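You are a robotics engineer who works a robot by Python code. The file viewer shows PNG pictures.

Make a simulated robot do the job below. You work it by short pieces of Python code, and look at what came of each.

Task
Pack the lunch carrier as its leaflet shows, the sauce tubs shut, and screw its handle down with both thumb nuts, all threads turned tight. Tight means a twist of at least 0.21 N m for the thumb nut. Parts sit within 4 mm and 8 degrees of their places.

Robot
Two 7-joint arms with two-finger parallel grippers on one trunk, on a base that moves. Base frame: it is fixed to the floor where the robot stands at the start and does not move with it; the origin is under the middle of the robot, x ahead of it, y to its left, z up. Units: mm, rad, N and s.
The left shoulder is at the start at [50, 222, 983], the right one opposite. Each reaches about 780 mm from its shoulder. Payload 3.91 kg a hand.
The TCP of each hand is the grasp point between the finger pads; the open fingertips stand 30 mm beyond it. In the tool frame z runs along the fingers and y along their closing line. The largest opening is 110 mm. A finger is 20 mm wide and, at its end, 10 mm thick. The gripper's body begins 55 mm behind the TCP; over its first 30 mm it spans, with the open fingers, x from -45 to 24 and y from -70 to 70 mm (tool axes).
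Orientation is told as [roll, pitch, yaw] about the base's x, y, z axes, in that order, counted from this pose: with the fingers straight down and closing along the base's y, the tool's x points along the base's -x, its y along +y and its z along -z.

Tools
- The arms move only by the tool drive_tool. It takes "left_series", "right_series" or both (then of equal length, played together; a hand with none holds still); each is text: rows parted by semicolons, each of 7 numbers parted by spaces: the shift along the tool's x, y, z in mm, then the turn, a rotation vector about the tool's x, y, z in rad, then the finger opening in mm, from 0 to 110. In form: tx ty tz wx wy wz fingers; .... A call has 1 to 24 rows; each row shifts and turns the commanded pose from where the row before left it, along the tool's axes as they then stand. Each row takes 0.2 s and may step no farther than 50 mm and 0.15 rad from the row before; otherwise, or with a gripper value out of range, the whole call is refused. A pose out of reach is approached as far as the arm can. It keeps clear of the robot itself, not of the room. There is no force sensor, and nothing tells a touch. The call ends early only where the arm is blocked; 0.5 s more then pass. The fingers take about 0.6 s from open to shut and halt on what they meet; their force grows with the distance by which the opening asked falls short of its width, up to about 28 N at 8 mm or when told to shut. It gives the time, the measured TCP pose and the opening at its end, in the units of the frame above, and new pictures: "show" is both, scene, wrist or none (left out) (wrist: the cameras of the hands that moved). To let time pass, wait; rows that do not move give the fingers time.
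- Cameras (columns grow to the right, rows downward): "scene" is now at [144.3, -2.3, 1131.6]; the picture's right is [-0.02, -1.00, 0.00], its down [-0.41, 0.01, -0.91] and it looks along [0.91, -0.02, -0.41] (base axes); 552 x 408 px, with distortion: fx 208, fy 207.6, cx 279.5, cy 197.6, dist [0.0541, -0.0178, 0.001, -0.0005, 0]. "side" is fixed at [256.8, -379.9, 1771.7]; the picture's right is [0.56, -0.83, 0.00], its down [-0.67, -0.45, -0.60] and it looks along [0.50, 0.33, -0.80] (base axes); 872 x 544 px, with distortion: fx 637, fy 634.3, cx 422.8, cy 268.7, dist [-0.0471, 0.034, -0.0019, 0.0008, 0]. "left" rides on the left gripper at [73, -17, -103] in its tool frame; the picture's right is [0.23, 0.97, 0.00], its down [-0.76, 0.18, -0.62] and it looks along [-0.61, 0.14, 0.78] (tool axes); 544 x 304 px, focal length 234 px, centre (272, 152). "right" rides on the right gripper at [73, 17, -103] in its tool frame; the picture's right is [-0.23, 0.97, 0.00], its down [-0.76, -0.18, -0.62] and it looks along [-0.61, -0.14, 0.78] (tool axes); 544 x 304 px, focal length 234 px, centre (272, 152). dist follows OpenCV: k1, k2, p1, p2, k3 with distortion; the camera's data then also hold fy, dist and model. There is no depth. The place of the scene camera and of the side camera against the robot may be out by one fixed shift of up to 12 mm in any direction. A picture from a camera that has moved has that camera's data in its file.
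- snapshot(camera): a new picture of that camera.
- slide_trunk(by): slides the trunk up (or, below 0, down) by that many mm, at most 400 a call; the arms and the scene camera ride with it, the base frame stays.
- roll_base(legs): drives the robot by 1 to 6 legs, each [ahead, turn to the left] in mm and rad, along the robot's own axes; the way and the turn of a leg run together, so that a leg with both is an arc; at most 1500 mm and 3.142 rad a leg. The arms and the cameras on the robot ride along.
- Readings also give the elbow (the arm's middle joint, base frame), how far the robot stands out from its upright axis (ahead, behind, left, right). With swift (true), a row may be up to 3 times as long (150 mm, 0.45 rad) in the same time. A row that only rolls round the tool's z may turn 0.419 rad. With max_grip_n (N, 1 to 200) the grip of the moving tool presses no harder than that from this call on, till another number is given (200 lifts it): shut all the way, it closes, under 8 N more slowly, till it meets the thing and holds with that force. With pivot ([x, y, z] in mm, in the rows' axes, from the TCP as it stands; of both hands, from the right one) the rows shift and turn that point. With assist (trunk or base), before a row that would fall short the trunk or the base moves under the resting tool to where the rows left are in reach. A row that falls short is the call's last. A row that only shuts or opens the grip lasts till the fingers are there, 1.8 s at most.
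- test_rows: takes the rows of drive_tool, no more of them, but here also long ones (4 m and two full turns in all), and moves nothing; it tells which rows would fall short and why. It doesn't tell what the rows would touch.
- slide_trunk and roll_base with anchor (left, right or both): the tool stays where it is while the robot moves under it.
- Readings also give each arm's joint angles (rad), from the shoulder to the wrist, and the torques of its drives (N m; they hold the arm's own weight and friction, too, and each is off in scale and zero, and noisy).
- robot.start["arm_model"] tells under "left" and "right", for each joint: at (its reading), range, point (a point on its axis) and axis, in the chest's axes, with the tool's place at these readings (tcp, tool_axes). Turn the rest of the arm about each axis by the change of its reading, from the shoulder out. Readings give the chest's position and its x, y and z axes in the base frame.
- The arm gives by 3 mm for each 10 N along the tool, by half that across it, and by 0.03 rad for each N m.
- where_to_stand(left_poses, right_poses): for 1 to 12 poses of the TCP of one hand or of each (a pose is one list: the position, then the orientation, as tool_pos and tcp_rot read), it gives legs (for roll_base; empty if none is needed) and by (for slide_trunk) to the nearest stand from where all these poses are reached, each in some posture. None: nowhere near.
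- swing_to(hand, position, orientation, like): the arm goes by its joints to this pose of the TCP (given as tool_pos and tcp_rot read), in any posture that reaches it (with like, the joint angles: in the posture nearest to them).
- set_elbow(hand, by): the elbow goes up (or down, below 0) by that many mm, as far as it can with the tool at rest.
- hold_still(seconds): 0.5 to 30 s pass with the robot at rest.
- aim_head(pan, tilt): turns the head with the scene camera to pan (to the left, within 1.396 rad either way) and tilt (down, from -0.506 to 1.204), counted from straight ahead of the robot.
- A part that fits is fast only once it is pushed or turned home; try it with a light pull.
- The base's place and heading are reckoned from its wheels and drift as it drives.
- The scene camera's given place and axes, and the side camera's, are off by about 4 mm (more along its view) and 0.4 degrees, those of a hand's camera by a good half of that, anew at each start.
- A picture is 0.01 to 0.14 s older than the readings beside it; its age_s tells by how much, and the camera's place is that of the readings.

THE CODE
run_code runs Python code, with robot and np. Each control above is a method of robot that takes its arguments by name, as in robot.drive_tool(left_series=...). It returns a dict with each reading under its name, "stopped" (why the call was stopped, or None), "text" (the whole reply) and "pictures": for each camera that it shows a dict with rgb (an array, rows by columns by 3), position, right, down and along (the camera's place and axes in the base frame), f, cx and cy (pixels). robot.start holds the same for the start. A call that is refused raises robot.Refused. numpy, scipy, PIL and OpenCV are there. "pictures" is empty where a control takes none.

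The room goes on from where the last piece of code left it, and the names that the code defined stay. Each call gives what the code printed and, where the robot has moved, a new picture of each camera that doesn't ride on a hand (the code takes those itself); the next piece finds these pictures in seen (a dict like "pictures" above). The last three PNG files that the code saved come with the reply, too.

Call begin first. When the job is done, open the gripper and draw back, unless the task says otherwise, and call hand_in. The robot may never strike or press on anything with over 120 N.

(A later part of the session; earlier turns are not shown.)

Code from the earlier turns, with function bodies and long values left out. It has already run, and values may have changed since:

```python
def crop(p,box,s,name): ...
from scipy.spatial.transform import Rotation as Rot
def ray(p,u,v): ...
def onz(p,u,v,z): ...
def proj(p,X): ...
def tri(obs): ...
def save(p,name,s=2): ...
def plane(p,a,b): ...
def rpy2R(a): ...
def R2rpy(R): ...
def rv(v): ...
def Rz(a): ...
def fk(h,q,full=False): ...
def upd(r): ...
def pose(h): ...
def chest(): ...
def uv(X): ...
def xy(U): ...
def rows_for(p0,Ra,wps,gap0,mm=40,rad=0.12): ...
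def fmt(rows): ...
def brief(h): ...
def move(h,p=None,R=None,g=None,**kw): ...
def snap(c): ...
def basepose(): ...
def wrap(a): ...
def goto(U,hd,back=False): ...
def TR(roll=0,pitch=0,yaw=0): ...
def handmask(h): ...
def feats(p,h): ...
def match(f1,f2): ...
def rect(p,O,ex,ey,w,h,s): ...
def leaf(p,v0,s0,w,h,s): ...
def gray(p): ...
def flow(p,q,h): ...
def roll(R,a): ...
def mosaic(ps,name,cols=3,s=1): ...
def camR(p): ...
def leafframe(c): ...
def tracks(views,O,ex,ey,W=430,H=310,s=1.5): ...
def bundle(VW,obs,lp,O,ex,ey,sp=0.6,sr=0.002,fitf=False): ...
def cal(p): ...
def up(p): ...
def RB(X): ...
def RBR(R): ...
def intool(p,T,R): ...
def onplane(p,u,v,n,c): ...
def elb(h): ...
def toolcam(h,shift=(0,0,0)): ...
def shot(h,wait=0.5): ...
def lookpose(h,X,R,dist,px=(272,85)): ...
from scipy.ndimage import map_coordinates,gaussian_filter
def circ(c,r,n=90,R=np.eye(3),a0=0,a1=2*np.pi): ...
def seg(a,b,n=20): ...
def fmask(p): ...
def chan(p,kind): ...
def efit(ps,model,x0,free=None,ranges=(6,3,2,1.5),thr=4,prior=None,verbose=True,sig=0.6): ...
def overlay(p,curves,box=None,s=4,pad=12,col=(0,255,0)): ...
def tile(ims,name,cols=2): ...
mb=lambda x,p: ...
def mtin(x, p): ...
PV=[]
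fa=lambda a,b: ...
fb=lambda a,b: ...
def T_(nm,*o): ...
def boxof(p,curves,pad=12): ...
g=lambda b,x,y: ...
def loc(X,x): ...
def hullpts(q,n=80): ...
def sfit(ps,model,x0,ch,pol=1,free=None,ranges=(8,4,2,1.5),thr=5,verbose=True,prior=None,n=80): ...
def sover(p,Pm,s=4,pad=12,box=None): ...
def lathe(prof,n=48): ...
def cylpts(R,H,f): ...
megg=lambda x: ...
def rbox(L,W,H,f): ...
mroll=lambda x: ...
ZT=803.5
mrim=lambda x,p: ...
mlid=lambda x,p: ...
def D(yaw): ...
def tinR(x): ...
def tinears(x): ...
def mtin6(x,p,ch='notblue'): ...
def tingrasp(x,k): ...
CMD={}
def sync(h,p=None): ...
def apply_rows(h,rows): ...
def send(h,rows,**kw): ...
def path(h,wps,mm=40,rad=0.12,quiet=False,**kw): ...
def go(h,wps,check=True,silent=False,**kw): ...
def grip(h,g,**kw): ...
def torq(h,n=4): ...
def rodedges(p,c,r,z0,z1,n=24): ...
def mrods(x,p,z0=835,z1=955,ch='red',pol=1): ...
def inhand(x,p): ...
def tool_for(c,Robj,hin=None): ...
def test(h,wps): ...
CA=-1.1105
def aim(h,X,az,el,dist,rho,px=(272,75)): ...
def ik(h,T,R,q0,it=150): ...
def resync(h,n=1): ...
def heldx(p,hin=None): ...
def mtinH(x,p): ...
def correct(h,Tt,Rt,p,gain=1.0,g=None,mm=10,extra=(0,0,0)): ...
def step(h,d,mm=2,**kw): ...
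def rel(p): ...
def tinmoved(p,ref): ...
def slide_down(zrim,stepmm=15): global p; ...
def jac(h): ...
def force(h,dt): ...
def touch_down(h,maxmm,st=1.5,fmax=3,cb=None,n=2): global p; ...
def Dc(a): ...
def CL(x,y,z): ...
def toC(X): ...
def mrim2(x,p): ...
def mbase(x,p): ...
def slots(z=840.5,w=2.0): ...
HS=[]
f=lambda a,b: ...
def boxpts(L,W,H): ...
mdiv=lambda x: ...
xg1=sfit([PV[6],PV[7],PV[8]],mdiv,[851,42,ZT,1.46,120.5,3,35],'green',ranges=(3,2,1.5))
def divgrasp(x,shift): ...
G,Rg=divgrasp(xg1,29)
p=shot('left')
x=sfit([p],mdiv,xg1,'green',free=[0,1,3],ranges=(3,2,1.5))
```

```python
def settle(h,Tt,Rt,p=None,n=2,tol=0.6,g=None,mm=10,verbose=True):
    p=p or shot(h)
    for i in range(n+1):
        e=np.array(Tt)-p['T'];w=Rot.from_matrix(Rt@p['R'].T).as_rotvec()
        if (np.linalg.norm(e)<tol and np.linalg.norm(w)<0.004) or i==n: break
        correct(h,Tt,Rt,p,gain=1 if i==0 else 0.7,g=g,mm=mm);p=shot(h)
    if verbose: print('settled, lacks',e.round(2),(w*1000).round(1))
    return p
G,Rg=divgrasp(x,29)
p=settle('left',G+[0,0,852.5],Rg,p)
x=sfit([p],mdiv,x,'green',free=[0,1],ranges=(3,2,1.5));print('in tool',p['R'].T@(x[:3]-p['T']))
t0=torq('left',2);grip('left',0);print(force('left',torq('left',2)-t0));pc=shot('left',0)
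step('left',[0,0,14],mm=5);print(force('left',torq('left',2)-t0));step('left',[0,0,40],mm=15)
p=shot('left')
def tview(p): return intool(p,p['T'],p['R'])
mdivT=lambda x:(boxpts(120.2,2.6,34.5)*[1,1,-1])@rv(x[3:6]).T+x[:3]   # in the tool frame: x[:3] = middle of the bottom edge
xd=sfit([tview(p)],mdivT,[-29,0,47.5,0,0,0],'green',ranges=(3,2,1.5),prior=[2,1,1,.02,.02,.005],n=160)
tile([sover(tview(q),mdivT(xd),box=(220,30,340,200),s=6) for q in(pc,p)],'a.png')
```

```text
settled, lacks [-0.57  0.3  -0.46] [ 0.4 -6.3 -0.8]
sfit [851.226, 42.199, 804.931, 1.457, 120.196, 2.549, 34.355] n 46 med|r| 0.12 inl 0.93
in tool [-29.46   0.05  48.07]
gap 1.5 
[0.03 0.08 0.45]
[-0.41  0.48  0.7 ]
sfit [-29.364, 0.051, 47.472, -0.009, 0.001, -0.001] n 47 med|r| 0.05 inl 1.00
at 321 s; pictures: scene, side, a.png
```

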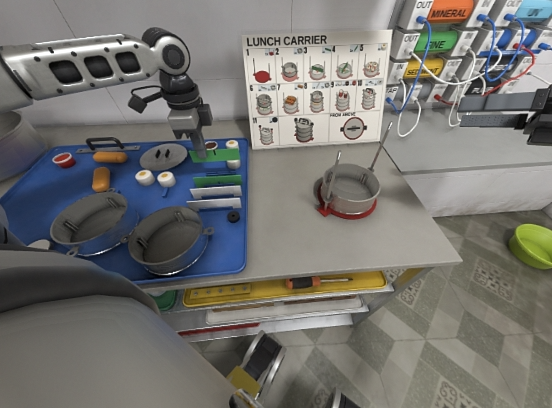

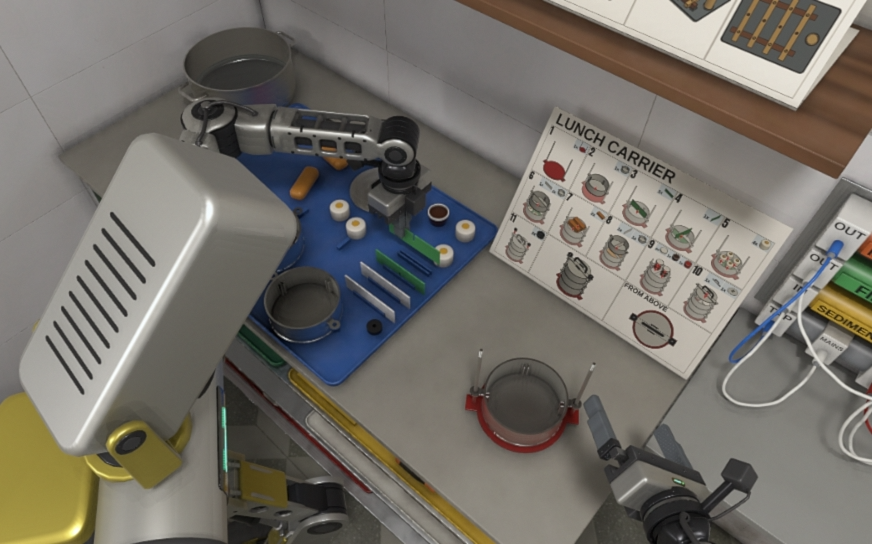

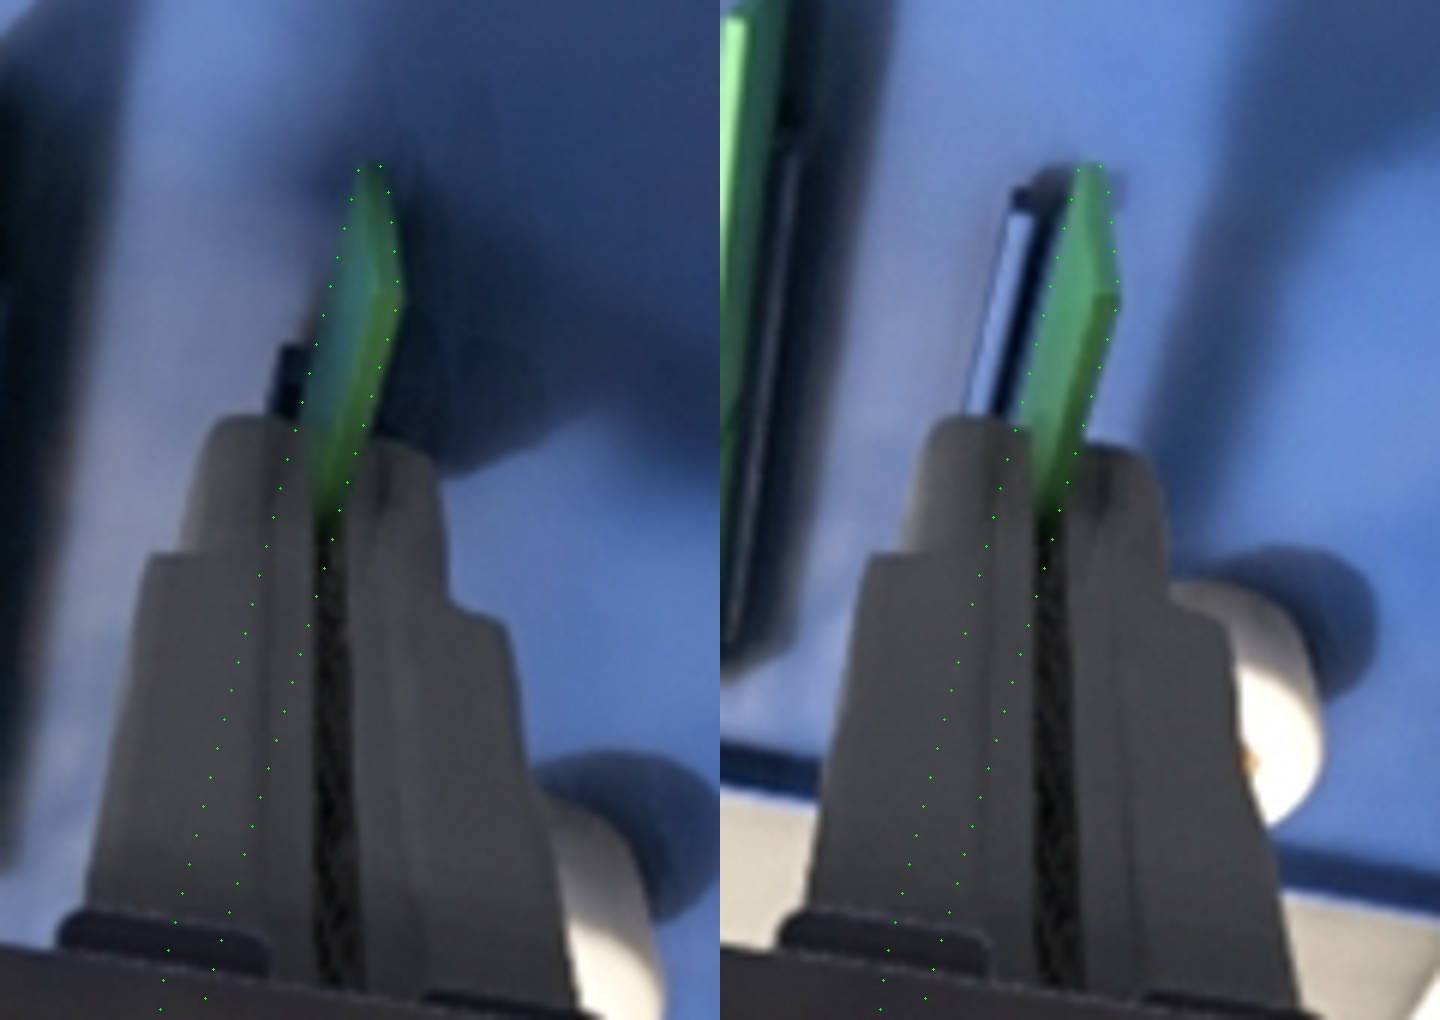

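```python
TC=np.array([0.1,-0.55])   # tin centre in the carrier frame
def divtool(a,zbot,xd,off=(0,0)):
    R=Dc(a);return CL(TC[0]+off[0],TC[1]+off[1],zbot)-R@np.array([xd[0],0,xd[2]]),R
Td,Rd=divtool(0,1000,xd)
go('left',[(np.r_[CMD['left'][0][:2],980],None,None,30),(xy([790,20,1050]),Dc(-0.2),None),(Td,Rd,None)])
resync('left')
Td,Rd=divtool(0,940,xd);go('left',[(Td,Rd,None,20)]);pa=settle('left',Td,Rd,n=1)
Td,Rd=divtool(0,868,xd);p=settle('left',Td,Rd,pa,mm=15)
def helddiv(p,xd): return (mdivT([xd[0],0,xd[2],0,0,0]))@p['R'].T+p['T']
def divends(p,xd): return np.array([toC(p['T']+p['R']@[xd[0]+s*60,0,xd[2]]) for s in(1,-1)])
print(divends(p,xd))
def slotsT(z=841,w=2.2):
    out=[]
    for k in range(4):
        R=Rz(k*np.pi/2)
        for s in(-1,1): out.append(seg(CL(*((R@[56,s*w,0])[:2]+TC),z),CL(*((R@[62,s*w,0])[:2]+TC),z),4))
    return out
def rimT(z=859): return [circ(CL(*TC,z),65.4,140),circ(CL(*TC,z),62,140)]
tile([overlay(q,slotsT()+rimT(),box=(170,0,440,200),s=3.6) for q in(pa,p)],'a.png');pr_=shot('right',0);crop(pr_,(220,60,380,200),6,'b.png')
```

```text
l xyz [ 691.4 -241.7 1049.7] err [-1.5  2.9  2.2] [-3. -5. 10.] gap 1.5 q [ 1.77  0.45 -1.44  1.44  1.72 -1.8   0.68] elb [ 722.  135. 1168.] 
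l xyz [ 693.6 -246.   986.3] err [ 0.7 -1.4 -1.2] [ 0.  4. -1.] gap 1.5 q [ 1.65  0.47 -1.48  1.49  1.64 -1.7   0.68] elb [ 727.  137. 1138.] 
settled, lacks [ 0.99 -1.09  0.72] [-1.7 -3.   2. ]
settled, lacks [-0.85  0.28  0.04] [2.6 3.6 2. ]
[[-59.08   0.24 867.84]
 [ 60.92  -0.   868.32]]
at 329 s; pictures: scene, side, a.png, b.png
```

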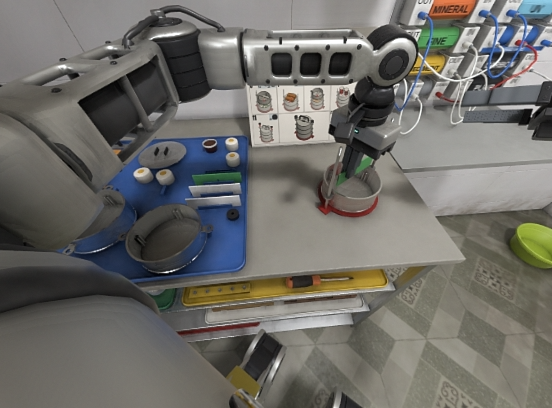

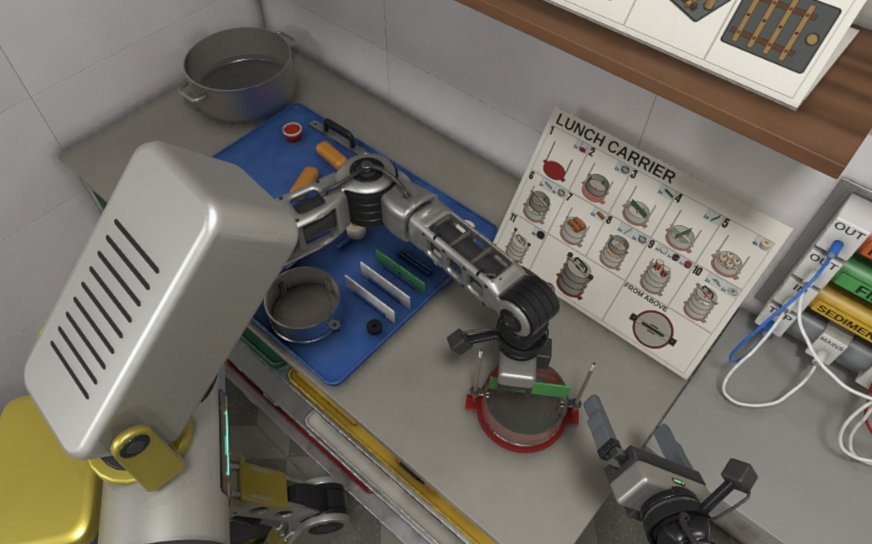

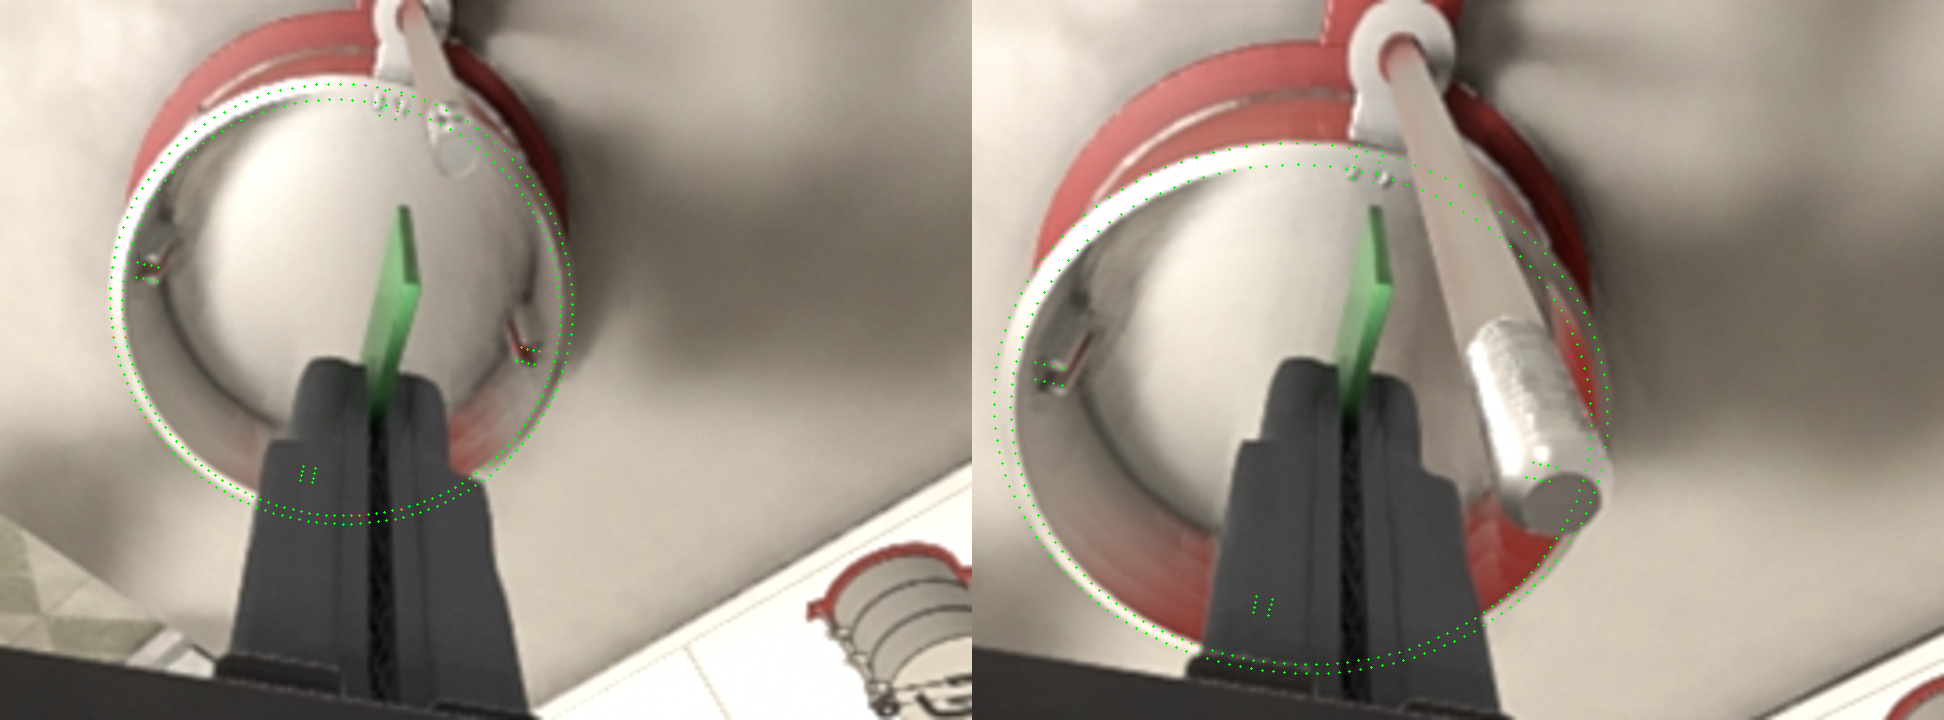

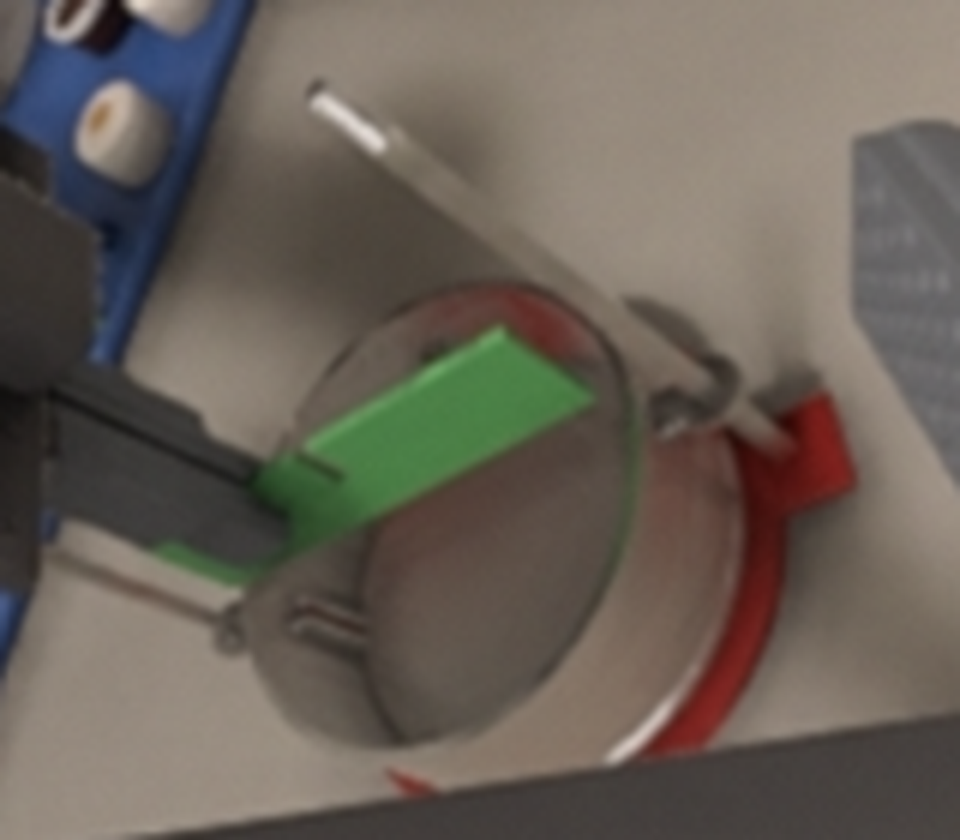

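```python
ZR=859.0
def mrim3(x,p): return [(*circ(x[:3],x[3],160),'gray',0),(*circ(x[:3],x[4],160),'gray',0)]
for q in(pa,p): x=efit([q],mrim3,[*CL(*TC,ZR),65.5,62],free=[0,1,3,4],ranges=(2,1.5,1));print(toC(x[:3]))
for q in(pa,p): x=efit([q],mrim3,[*CL(*TC,ZR),65.5,62],free=[0,1,2],ranges=(2,1.5,1));print(toC(x[:3]))
def tinloc(p,z=None,verbose=False):
    """where this picture puts the tin's rim, less its nominal place (base axes)"""
    c=CL(*TC,z or ZR);x=efit([p],mrim3,[*c,65.5,62],free=[0,1,2],ranges=(2,1.5,1),verbose=verbose,prior=[2,2,0.7,1,1]);return x[:3]-c
def shotT(h='left',wait=0.5):
    p=shot(h,wait);d=tinloc(p);p['T']=p['T']-d;p['position']=p['position']-d;p['d']=d;return p
def servo(Tt,Rt,n=3,tol=0.35,mm=6,p=None,show=None,wtol=0.003):
    p=p or shotT()
    for i in range(n+1):
        e=np.array(Tt)-p['T'];w=Rot.from_matrix(Rt@p['R'].T).as_rotvec()
        print('  lacks',Rz(-CA)@e,(w*1000).round(1),'d',p['d'],show(p).ravel() if show else '')
        if (np.linalg.norm(e[:2])<tol and abs(e[2])<1 and abs(w[2])<wtol) or i==n: break
        correct('left',Tt,Rt,p,gain=1 if np.linalg.norm(e)>3 else 0.8,mm=mm);p=shotT()
    return p
sh=lambda p:divends(p,xd)-[*TC,0]
p=servo(*divtool(0,863,xd),n=2,show=sh)
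t0=torq('left',2)
p=servo(*divtool(0,845,xd),n=3,p=p,show=sh,mm=4);print(force('left',torq('left',2)-t0))
tile([overlay(p,slotsT()+rimT(),box=(240,20,330,100),s=10),overlay(p,slotsT()+rimT(),box=(150,0,440,220),s=3.6)],'a.png')
```

```text
fit [705.08, -269.299, 859.0, 65.481, 62.051] n 231 med|r| 0.13 inl 0.97
[ -1.73  -0.56 859.  ]
fit [706.473, -270.213, 859.0, 65.532, 62.012] n 194 med|r| 0.12 inl 0.96
[ -0.29   0.28 859.  ]
fit [705.066, -269.277, 859.055, 65.5, 62.0] n 231 med|r| 0.13 inl 0.97
[ -1.76  -0.56 859.06]
fit [706.453, -270.183, 859.055, 65.5, 62.0] n 194 med|r| 0.12 inl 0.96
[ -0.33   0.28 859.05]
  lacks [-1.09  0.24 -4.86] [2.6 3.6 2.1] d [0.58 0.8  0.11] [-58.73  -0.07 867.74  61.27  -0.33 868.21]
  lacks [ 0.02  0.36 -0.87] [-0.2 -4.8 -7.6] d [ 1.13  0.73 -0.69] [-60.13  -0.79 863.94  59.86   0.12 863.66]
  lacks [0.15 0.47 0.01] [0.5 2.9 1.8] d [ 1.06  0.26 -1.15] [-60.06  -0.3  862.94  59.94  -0.52 863.15]
  lacks [  0.15   0.47 -17.99] [0.5 2.9 1.8] d [ 1.06  0.26 -1.15] [-60.06  -0.3  862.94  59.94  -0.52 863.15]
  lacks [0.22 0.24 0.03] [-1.8 -4.2  2.7] d [-0.51  0.64 -0.17] [-60.38  -0.29 845.08  59.61  -0.62 844.66]
[ 0.23 -0.36 -0.2 ]
at 336 s; pictures: scene, side
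```

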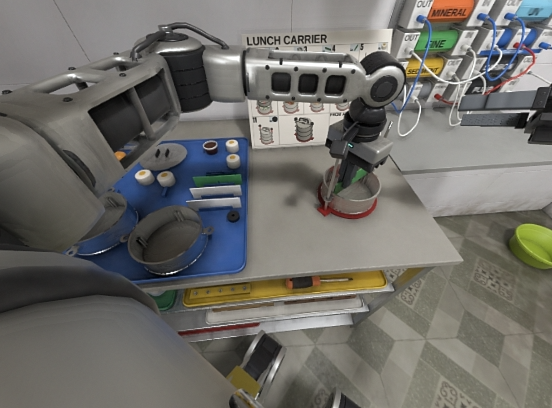

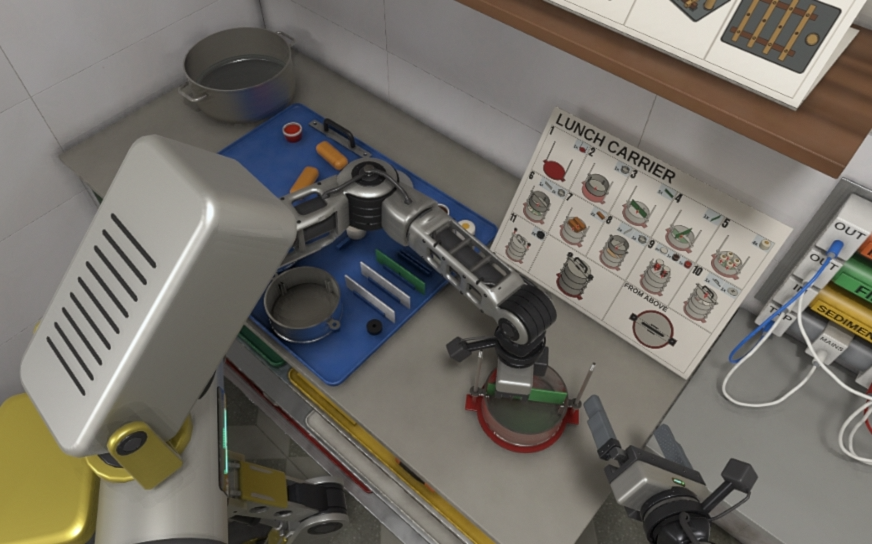

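View /workdir/runs/start0/a.png

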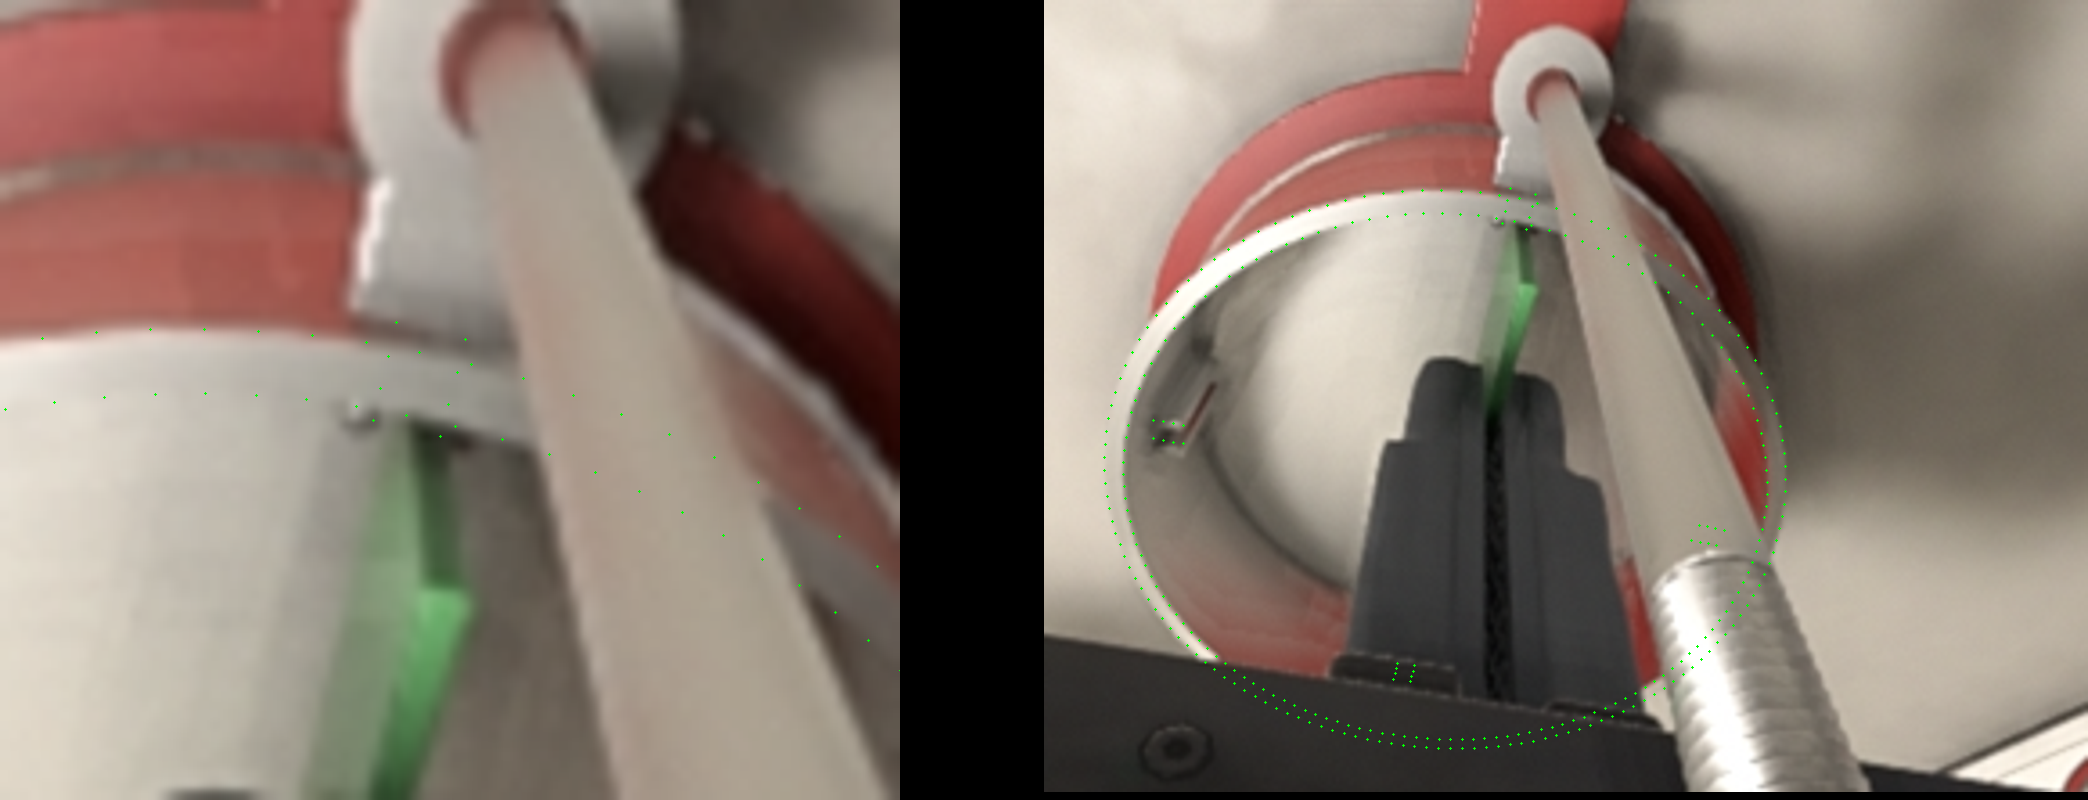

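```python
def feed(target,z0,z1,st,fmax=2.5,show=None,gain=0.6,t0=None,loc=True):
    """target(z)->(T,R); steps down with side corrections; stops on a force"""
    global p
    if t0 is None: t0=torq('left',3)
    z=z0
    while z>z1+1e-6:
        dz=min(st,z-z1);z-=dz;Tt,Rt=target(z);e=Tt-p['T'];e[2]=0;w=Rot.from_matrix(Rt@p['R'].T).as_rotvec()
        go('left',[(CMD['left'][0]+gain*e+[0,0,-dz],rv(0.4*w)@CMD['left'][1],None,2)],check=False,silent=True)
        F=force('left',torq('left',2)-t0);p=shotT(wait=0) if loc else shot('left',0)
        print('z %.1f'%z,'F',(Rz(-CA)@F).round(1),show(p).ravel().round(1) if show else '')
        if F[2]>fmax or np.linalg.norm(F[:2])>2*fmax: return False
    return True
ok=feed(lambda z:divtool(0,z,xd,(0,0.15)),845,835,1.5,show=sh)
tile([overlay(p,slotsT()+rimT(),box=(240,20,330,100),s=8)],'a.png');crop(shot('right',0),(250,90,360,195),8,'b.png')
```

```text
z 843.5 F [-0.  -0.2 -0.3] [-60.    0.3 843.7  60.   -0.  843.3]
z 842.0 F [-0.2 -0.2 -0.2] [-59.9   0.4 842.4  60.1   0.2 842.7]
z 840.5 F [-0.2 -0.  -0.1] [-59.9   0.4 840.6  60.1   0.1 840.7]
z 839.0 F [-0.  -0.1  0. ] [-59.9   0.  839.5  60.1   0.8 839.7]
z 837.5 F [-0.  -0.4 -0.1] [-60.7   0.5 837.4  59.3   1.1 837.6]
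z 836.0 F [-0.1 -0.3 -0.2] [-60.    0.  836.4  60.   -0.  836. ]
z 835.0 F [-0.1 -0.1  0.1] [-60.   -0.  835.   60.   -0.1 834.5]
at 348 s; pictures: scene, side, a.png, b.png
```

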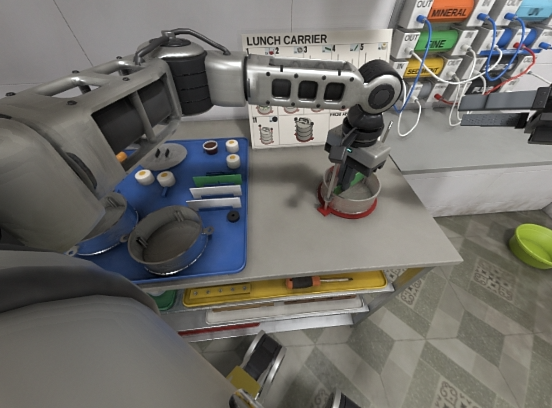

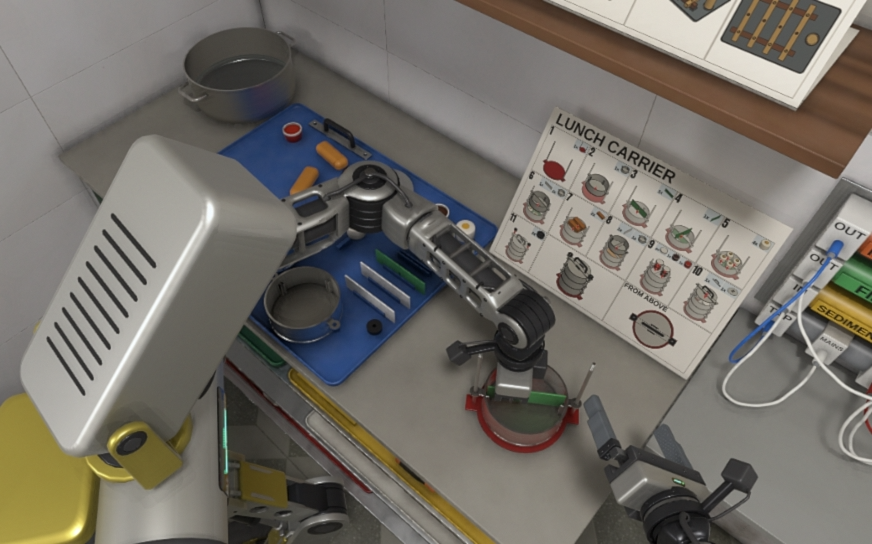

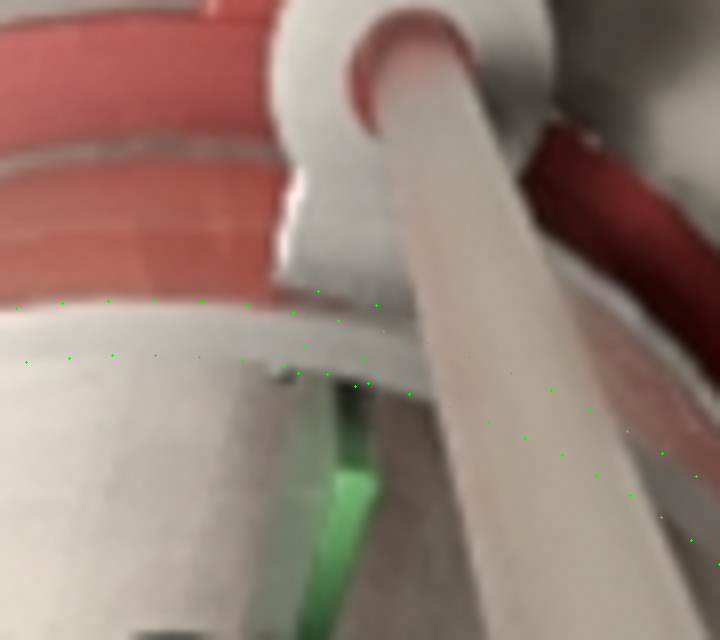

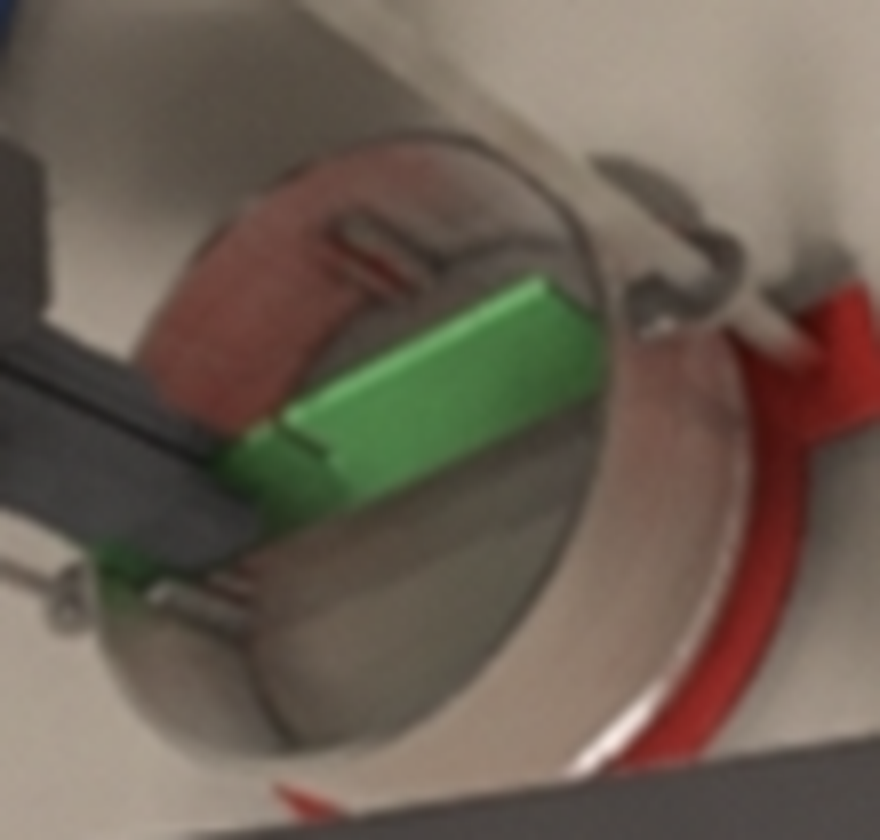

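```python
t0=torq('left',3)
ok=feed(lambda z:divtool(0,z,xd,(0,0.15)),835,815,4,show=sh,t0=t0)
if ok: ok=feed(lambda z:divtool(0,z,xd,(0,0.15)),815,806,1.2,show=sh,t0=t0)
xd2=sfit([tview(p)],mdivT,xd,'green',ranges=(2,1.5),prior=[2,1,1,.02,.02,.005],n=160)
save(p,'a.png',2);crop(shot('right',0),(250,90,360,195),8,'b.png')
```

```text
z 831.0 F [ 0.2  0.1 -0.2] [-60.    0.  831.   60.    0.1 830.5]
z 827.0 F [ 0.3 -0.1 -0.2] [-59.9   0.1 827.2  60.1  -0.  826.8]
z 823.0 F [ 0.   0.3 -0.2] [-60.3  -0.3 822.9  59.7  -0.3 823.3]
z 819.0 F [ 0.3 -0.1 -0.3] [-59.7   0.5 820.   60.3   0.3 820.5]
z 815.0 F [ 0.4  0.2 -0.3] [-60.    0.3 816.4  60.    0.1 816. ]
z 813.8 F [ 0.3  0.2 -0. ] [-60.    0.2 815.3  60.    0.1 815. ]
z 812.6 F [ 0.6  0.1 -0. ] [-59.8   0.2 813.9  60.2   0.1 813.7]
z 811.4 F [0.3 0.3 2.8] [-60.   -0.4 813.5  60.   -0.4 813.7]
sfit [-29.364, 0.112, 47.456, -0.005, -0.0, -0.002] n 16 med|r| 0.07 inl 1.00
at 363 s; pictures: scene, side, a.png, b.png
```

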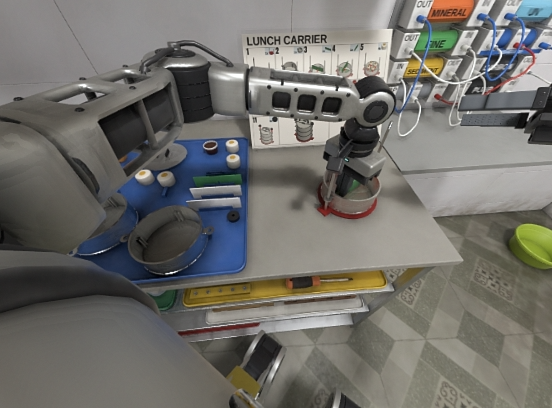

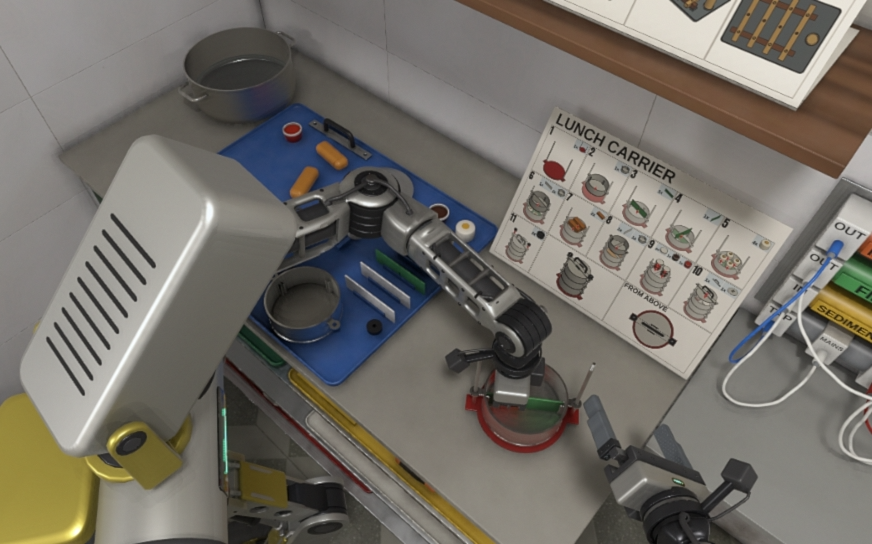

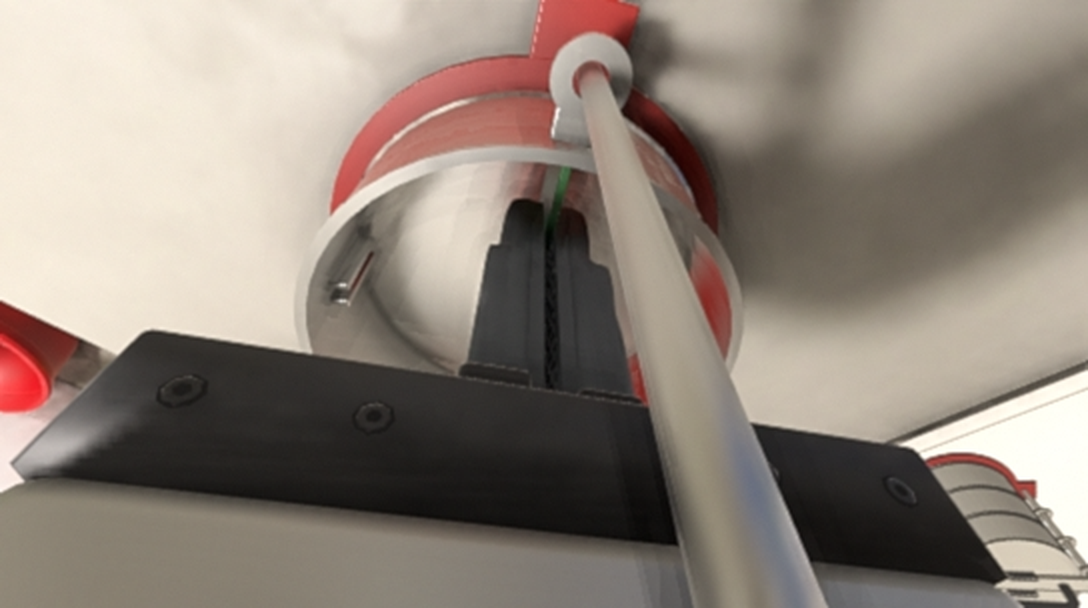

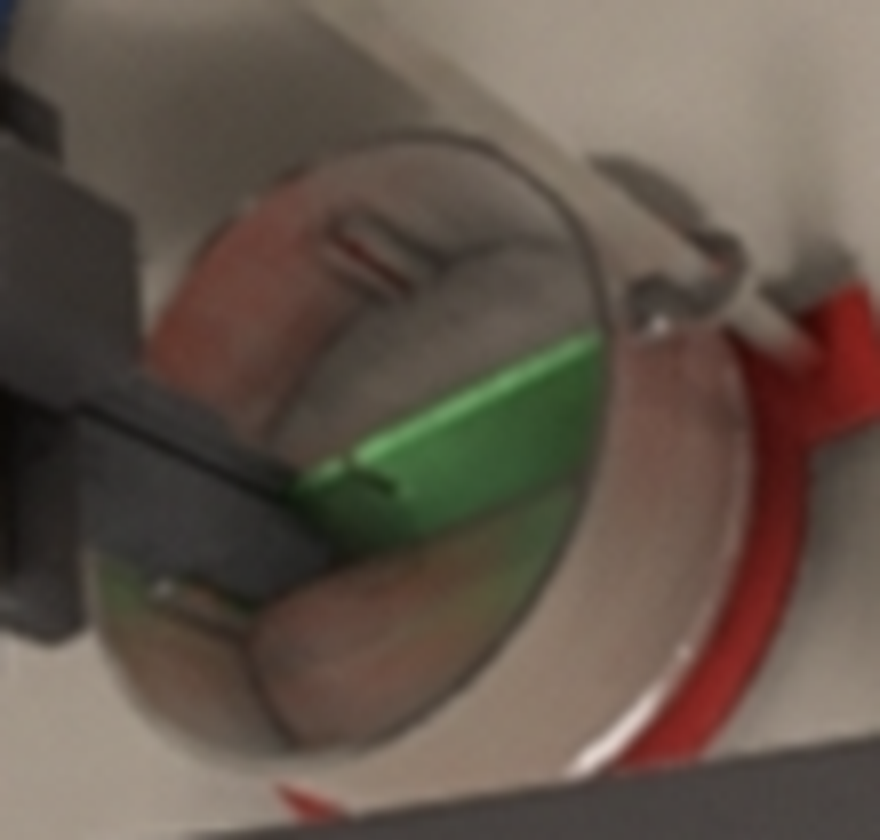

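```python
step('left',[0,0,0.6]);grip('left',14)
go('left',[(CMD['left'][0]+[0,0,30],None,None,8),(np.r_[CMD['left'][0][:2],1025],None,None,25)])
go('left',[(CL(0,-25,1025),Dc(np.pi/2),60)]);pa=shotT()
go('left',[(CL(0,-25,930),Dc(np.pi/2),60,20)]);p=shotT();print(pa['d'],p['d'])
def divC(a,z=813.5,off=(0,0)): return boxpts(120.2,2.6,34.5)@Rz(CA+a).T+CL(TC[0]+off[0],TC[1]+off[1],z)
x=sfit([p],mdiv,[*CL(*TC,813.5),CA,120.2,2.6,34.5],'green',free=[0,1,3],ranges=(2,1.5));print(toC(x[:3])-[*TC,0],x[3]-CA)
tile([overlay(p,slotsT()+rimT()+[seg(CL(TC[0],TC[1],831),CL(TC[0],TC[1],848),5)],box=(150,0,420,200),s=6)],'a.png')
```

```text
gap 13.7 
l xyz [ 693.6 -242.4 1022.8] err [-0.3  0.8 -2.2] [ 1.  4. -6.] gap 13.7 q [ 1.69  0.46 -1.44  1.48  1.66 -1.76  0.68] elb [ 724.  137. 1156.] 
l xyz [ 682.4 -283.6 1023.6] err [-1.6 -1.9 -1.4] [ 3.  4. -2.] gap 59.8 q [ 1.7   0.33 -1.48  1.31  1.66 -1.74  2.22] elb [ 712.  100. 1165.] 
l xyz [ 684.1 -282.2  928.6] err [ 0.1 -0.5 -1.4] [ 3.  3. -5.] gap 59.8 q [ 1.53  0.35 -1.53  1.36  1.53 -1.59  2.23] elb [ 715.  100. 1116.] 
[ 0.27 -1.23  1.49] [0.54 0.45 0.29]
sfit [705.664, -270.2, 813.5, -1.115, 120.2, 2.6, 34.5] n 42 med|r| 0.10 inl 1.00
[ -0.76   0.11 813.5 ] -0.00416557213037172
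at 372 s; pictures: scene, side, a.png
```

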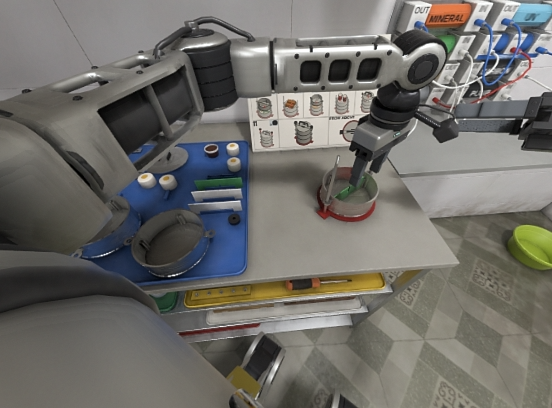

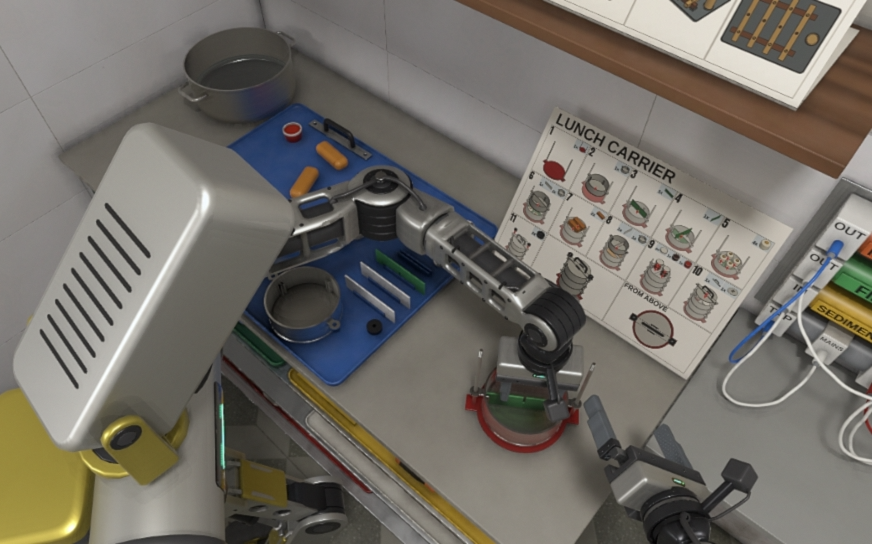

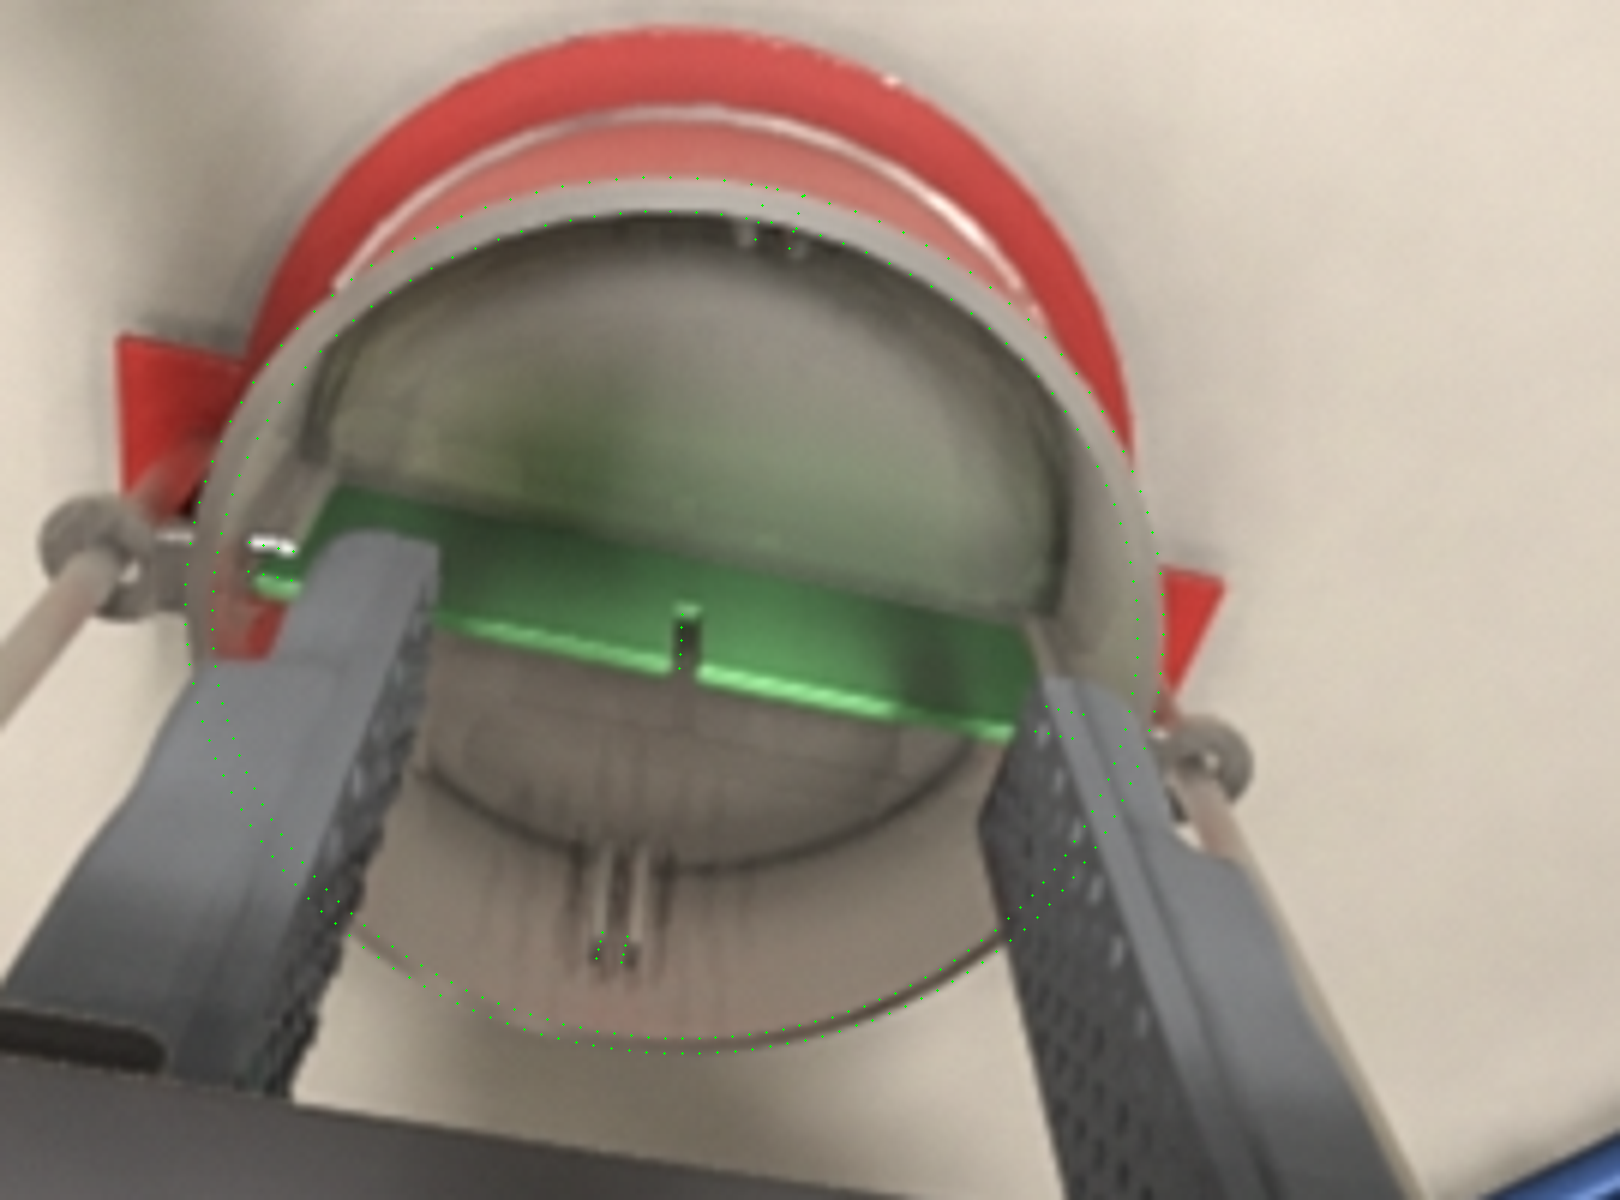

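```python
def profile(p,a,b,ch,n=121):
    X=np.linspace(a,b,n);q=proj(p,X);return map_coordinates(chan(p,ch),[q[:,1],q[:,0]],order=3)
def symc(v,s,half):
    """centre of symmetry of a profile"""
    cs=np.arange(-2,2.01,0.05);t=np.linspace(0,half,30);e=[np.sum((np.interp(c+t,s,v)-np.interp(c-t,s,v))**2) for c in cs];return round(cs[int(np.argmin(e))],2)
def CT(x,y,z): return CL(TC[0]+x,TC[1]+y,z)
NV=[p]
go('left',[(CL(0,0,905),Dc(np.pi/2),40,10)]);NV.append(shotT())
go('left',[(CL(0,23,895),Dc(np.pi/2),40,10)]);NV.append(shotT())
s=np.linspace(-8,8,121)
for q in NV:
    x=sfit([q],mdiv,[*CT(0,0,813.5),CA,120.2,2.6,34.5],'green',free=[0,1,3],ranges=(2,1.5),verbose=False,prior=[1,1,1,.01,1,1,1]);c=toC(x[:3])-[*TC,0]
    print('div1 y %.2f yaw %.4f'%(c[1],x[3]-CA),'notch x',[symc(profile(q,CT(-8,c[1]+dy,z),CT(8,c[1]+dy,z),'green'),s,3) for dy,z in((0,848),(-1.3,845),(-1.3,841))],'far slot',[symc(profile(q,CT(-8,56,z),CT(8,56,z),'gray'),s,5) for z in(836,830,822)],q['d'])
tile([overlay(q,[seg(CT(0,-1.3,831),CT(0,-1.3,848),5),seg(CT(-8,0,848),CT(8,0,848),9)],s=14,pad=10) for q in NV]+[overlay(q,slotsT()[2:4],s=14,pad=16) for q in NV],'a.png',3)
```

```text
l xyz [ 705.5 -272.5  902.3] err [-0.9 -1.9 -2.7] [ 3.  3. -5.] gap 39.9 q [ 1.51  0.4  -1.54  1.35  1.51 -1.56  2.18] elb [ 719.  112. 1095.] 
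l xyz [ 725.2 -261.1  894.6] err [-1.8 -0.7 -0.4] [ 3.  3. -5.] gap 39.9 q [ 1.49  0.43 -1.54  1.33  1.5  -1.55  2.12] elb [ 724.  122. 1091.] 
div1 y 0.11 yaw -0.0038 notch x [np.float64(-0.65), np.float64(-0.75), np.float64(-0.7)] far slot [np.float64(-0.25), np.float64(-0.15), np.float64(-0.1)] [0.54 0.45 0.29]
div1 y 0.04 yaw -0.0019 notch x [np.float64(-0.6), np.float64(-0.45), np.float64(-0.5)] far slot [np.float64(-0.25), np.float64(-0.35), np.float64(-0.05)] [ 0.43 -1.15 -1.24]
div1 y -0.11 yaw -0.0015 notch x [np.float64(-0.55), np.float64(-0.65), np.float64(-0.8)] far slot [np.float64(-0.35), np.float64(-0.35), np.float64(-0.25)] [ 0.15 -0.25  0.1 ]
at 375 s; pictures: scene, side, a.png
```

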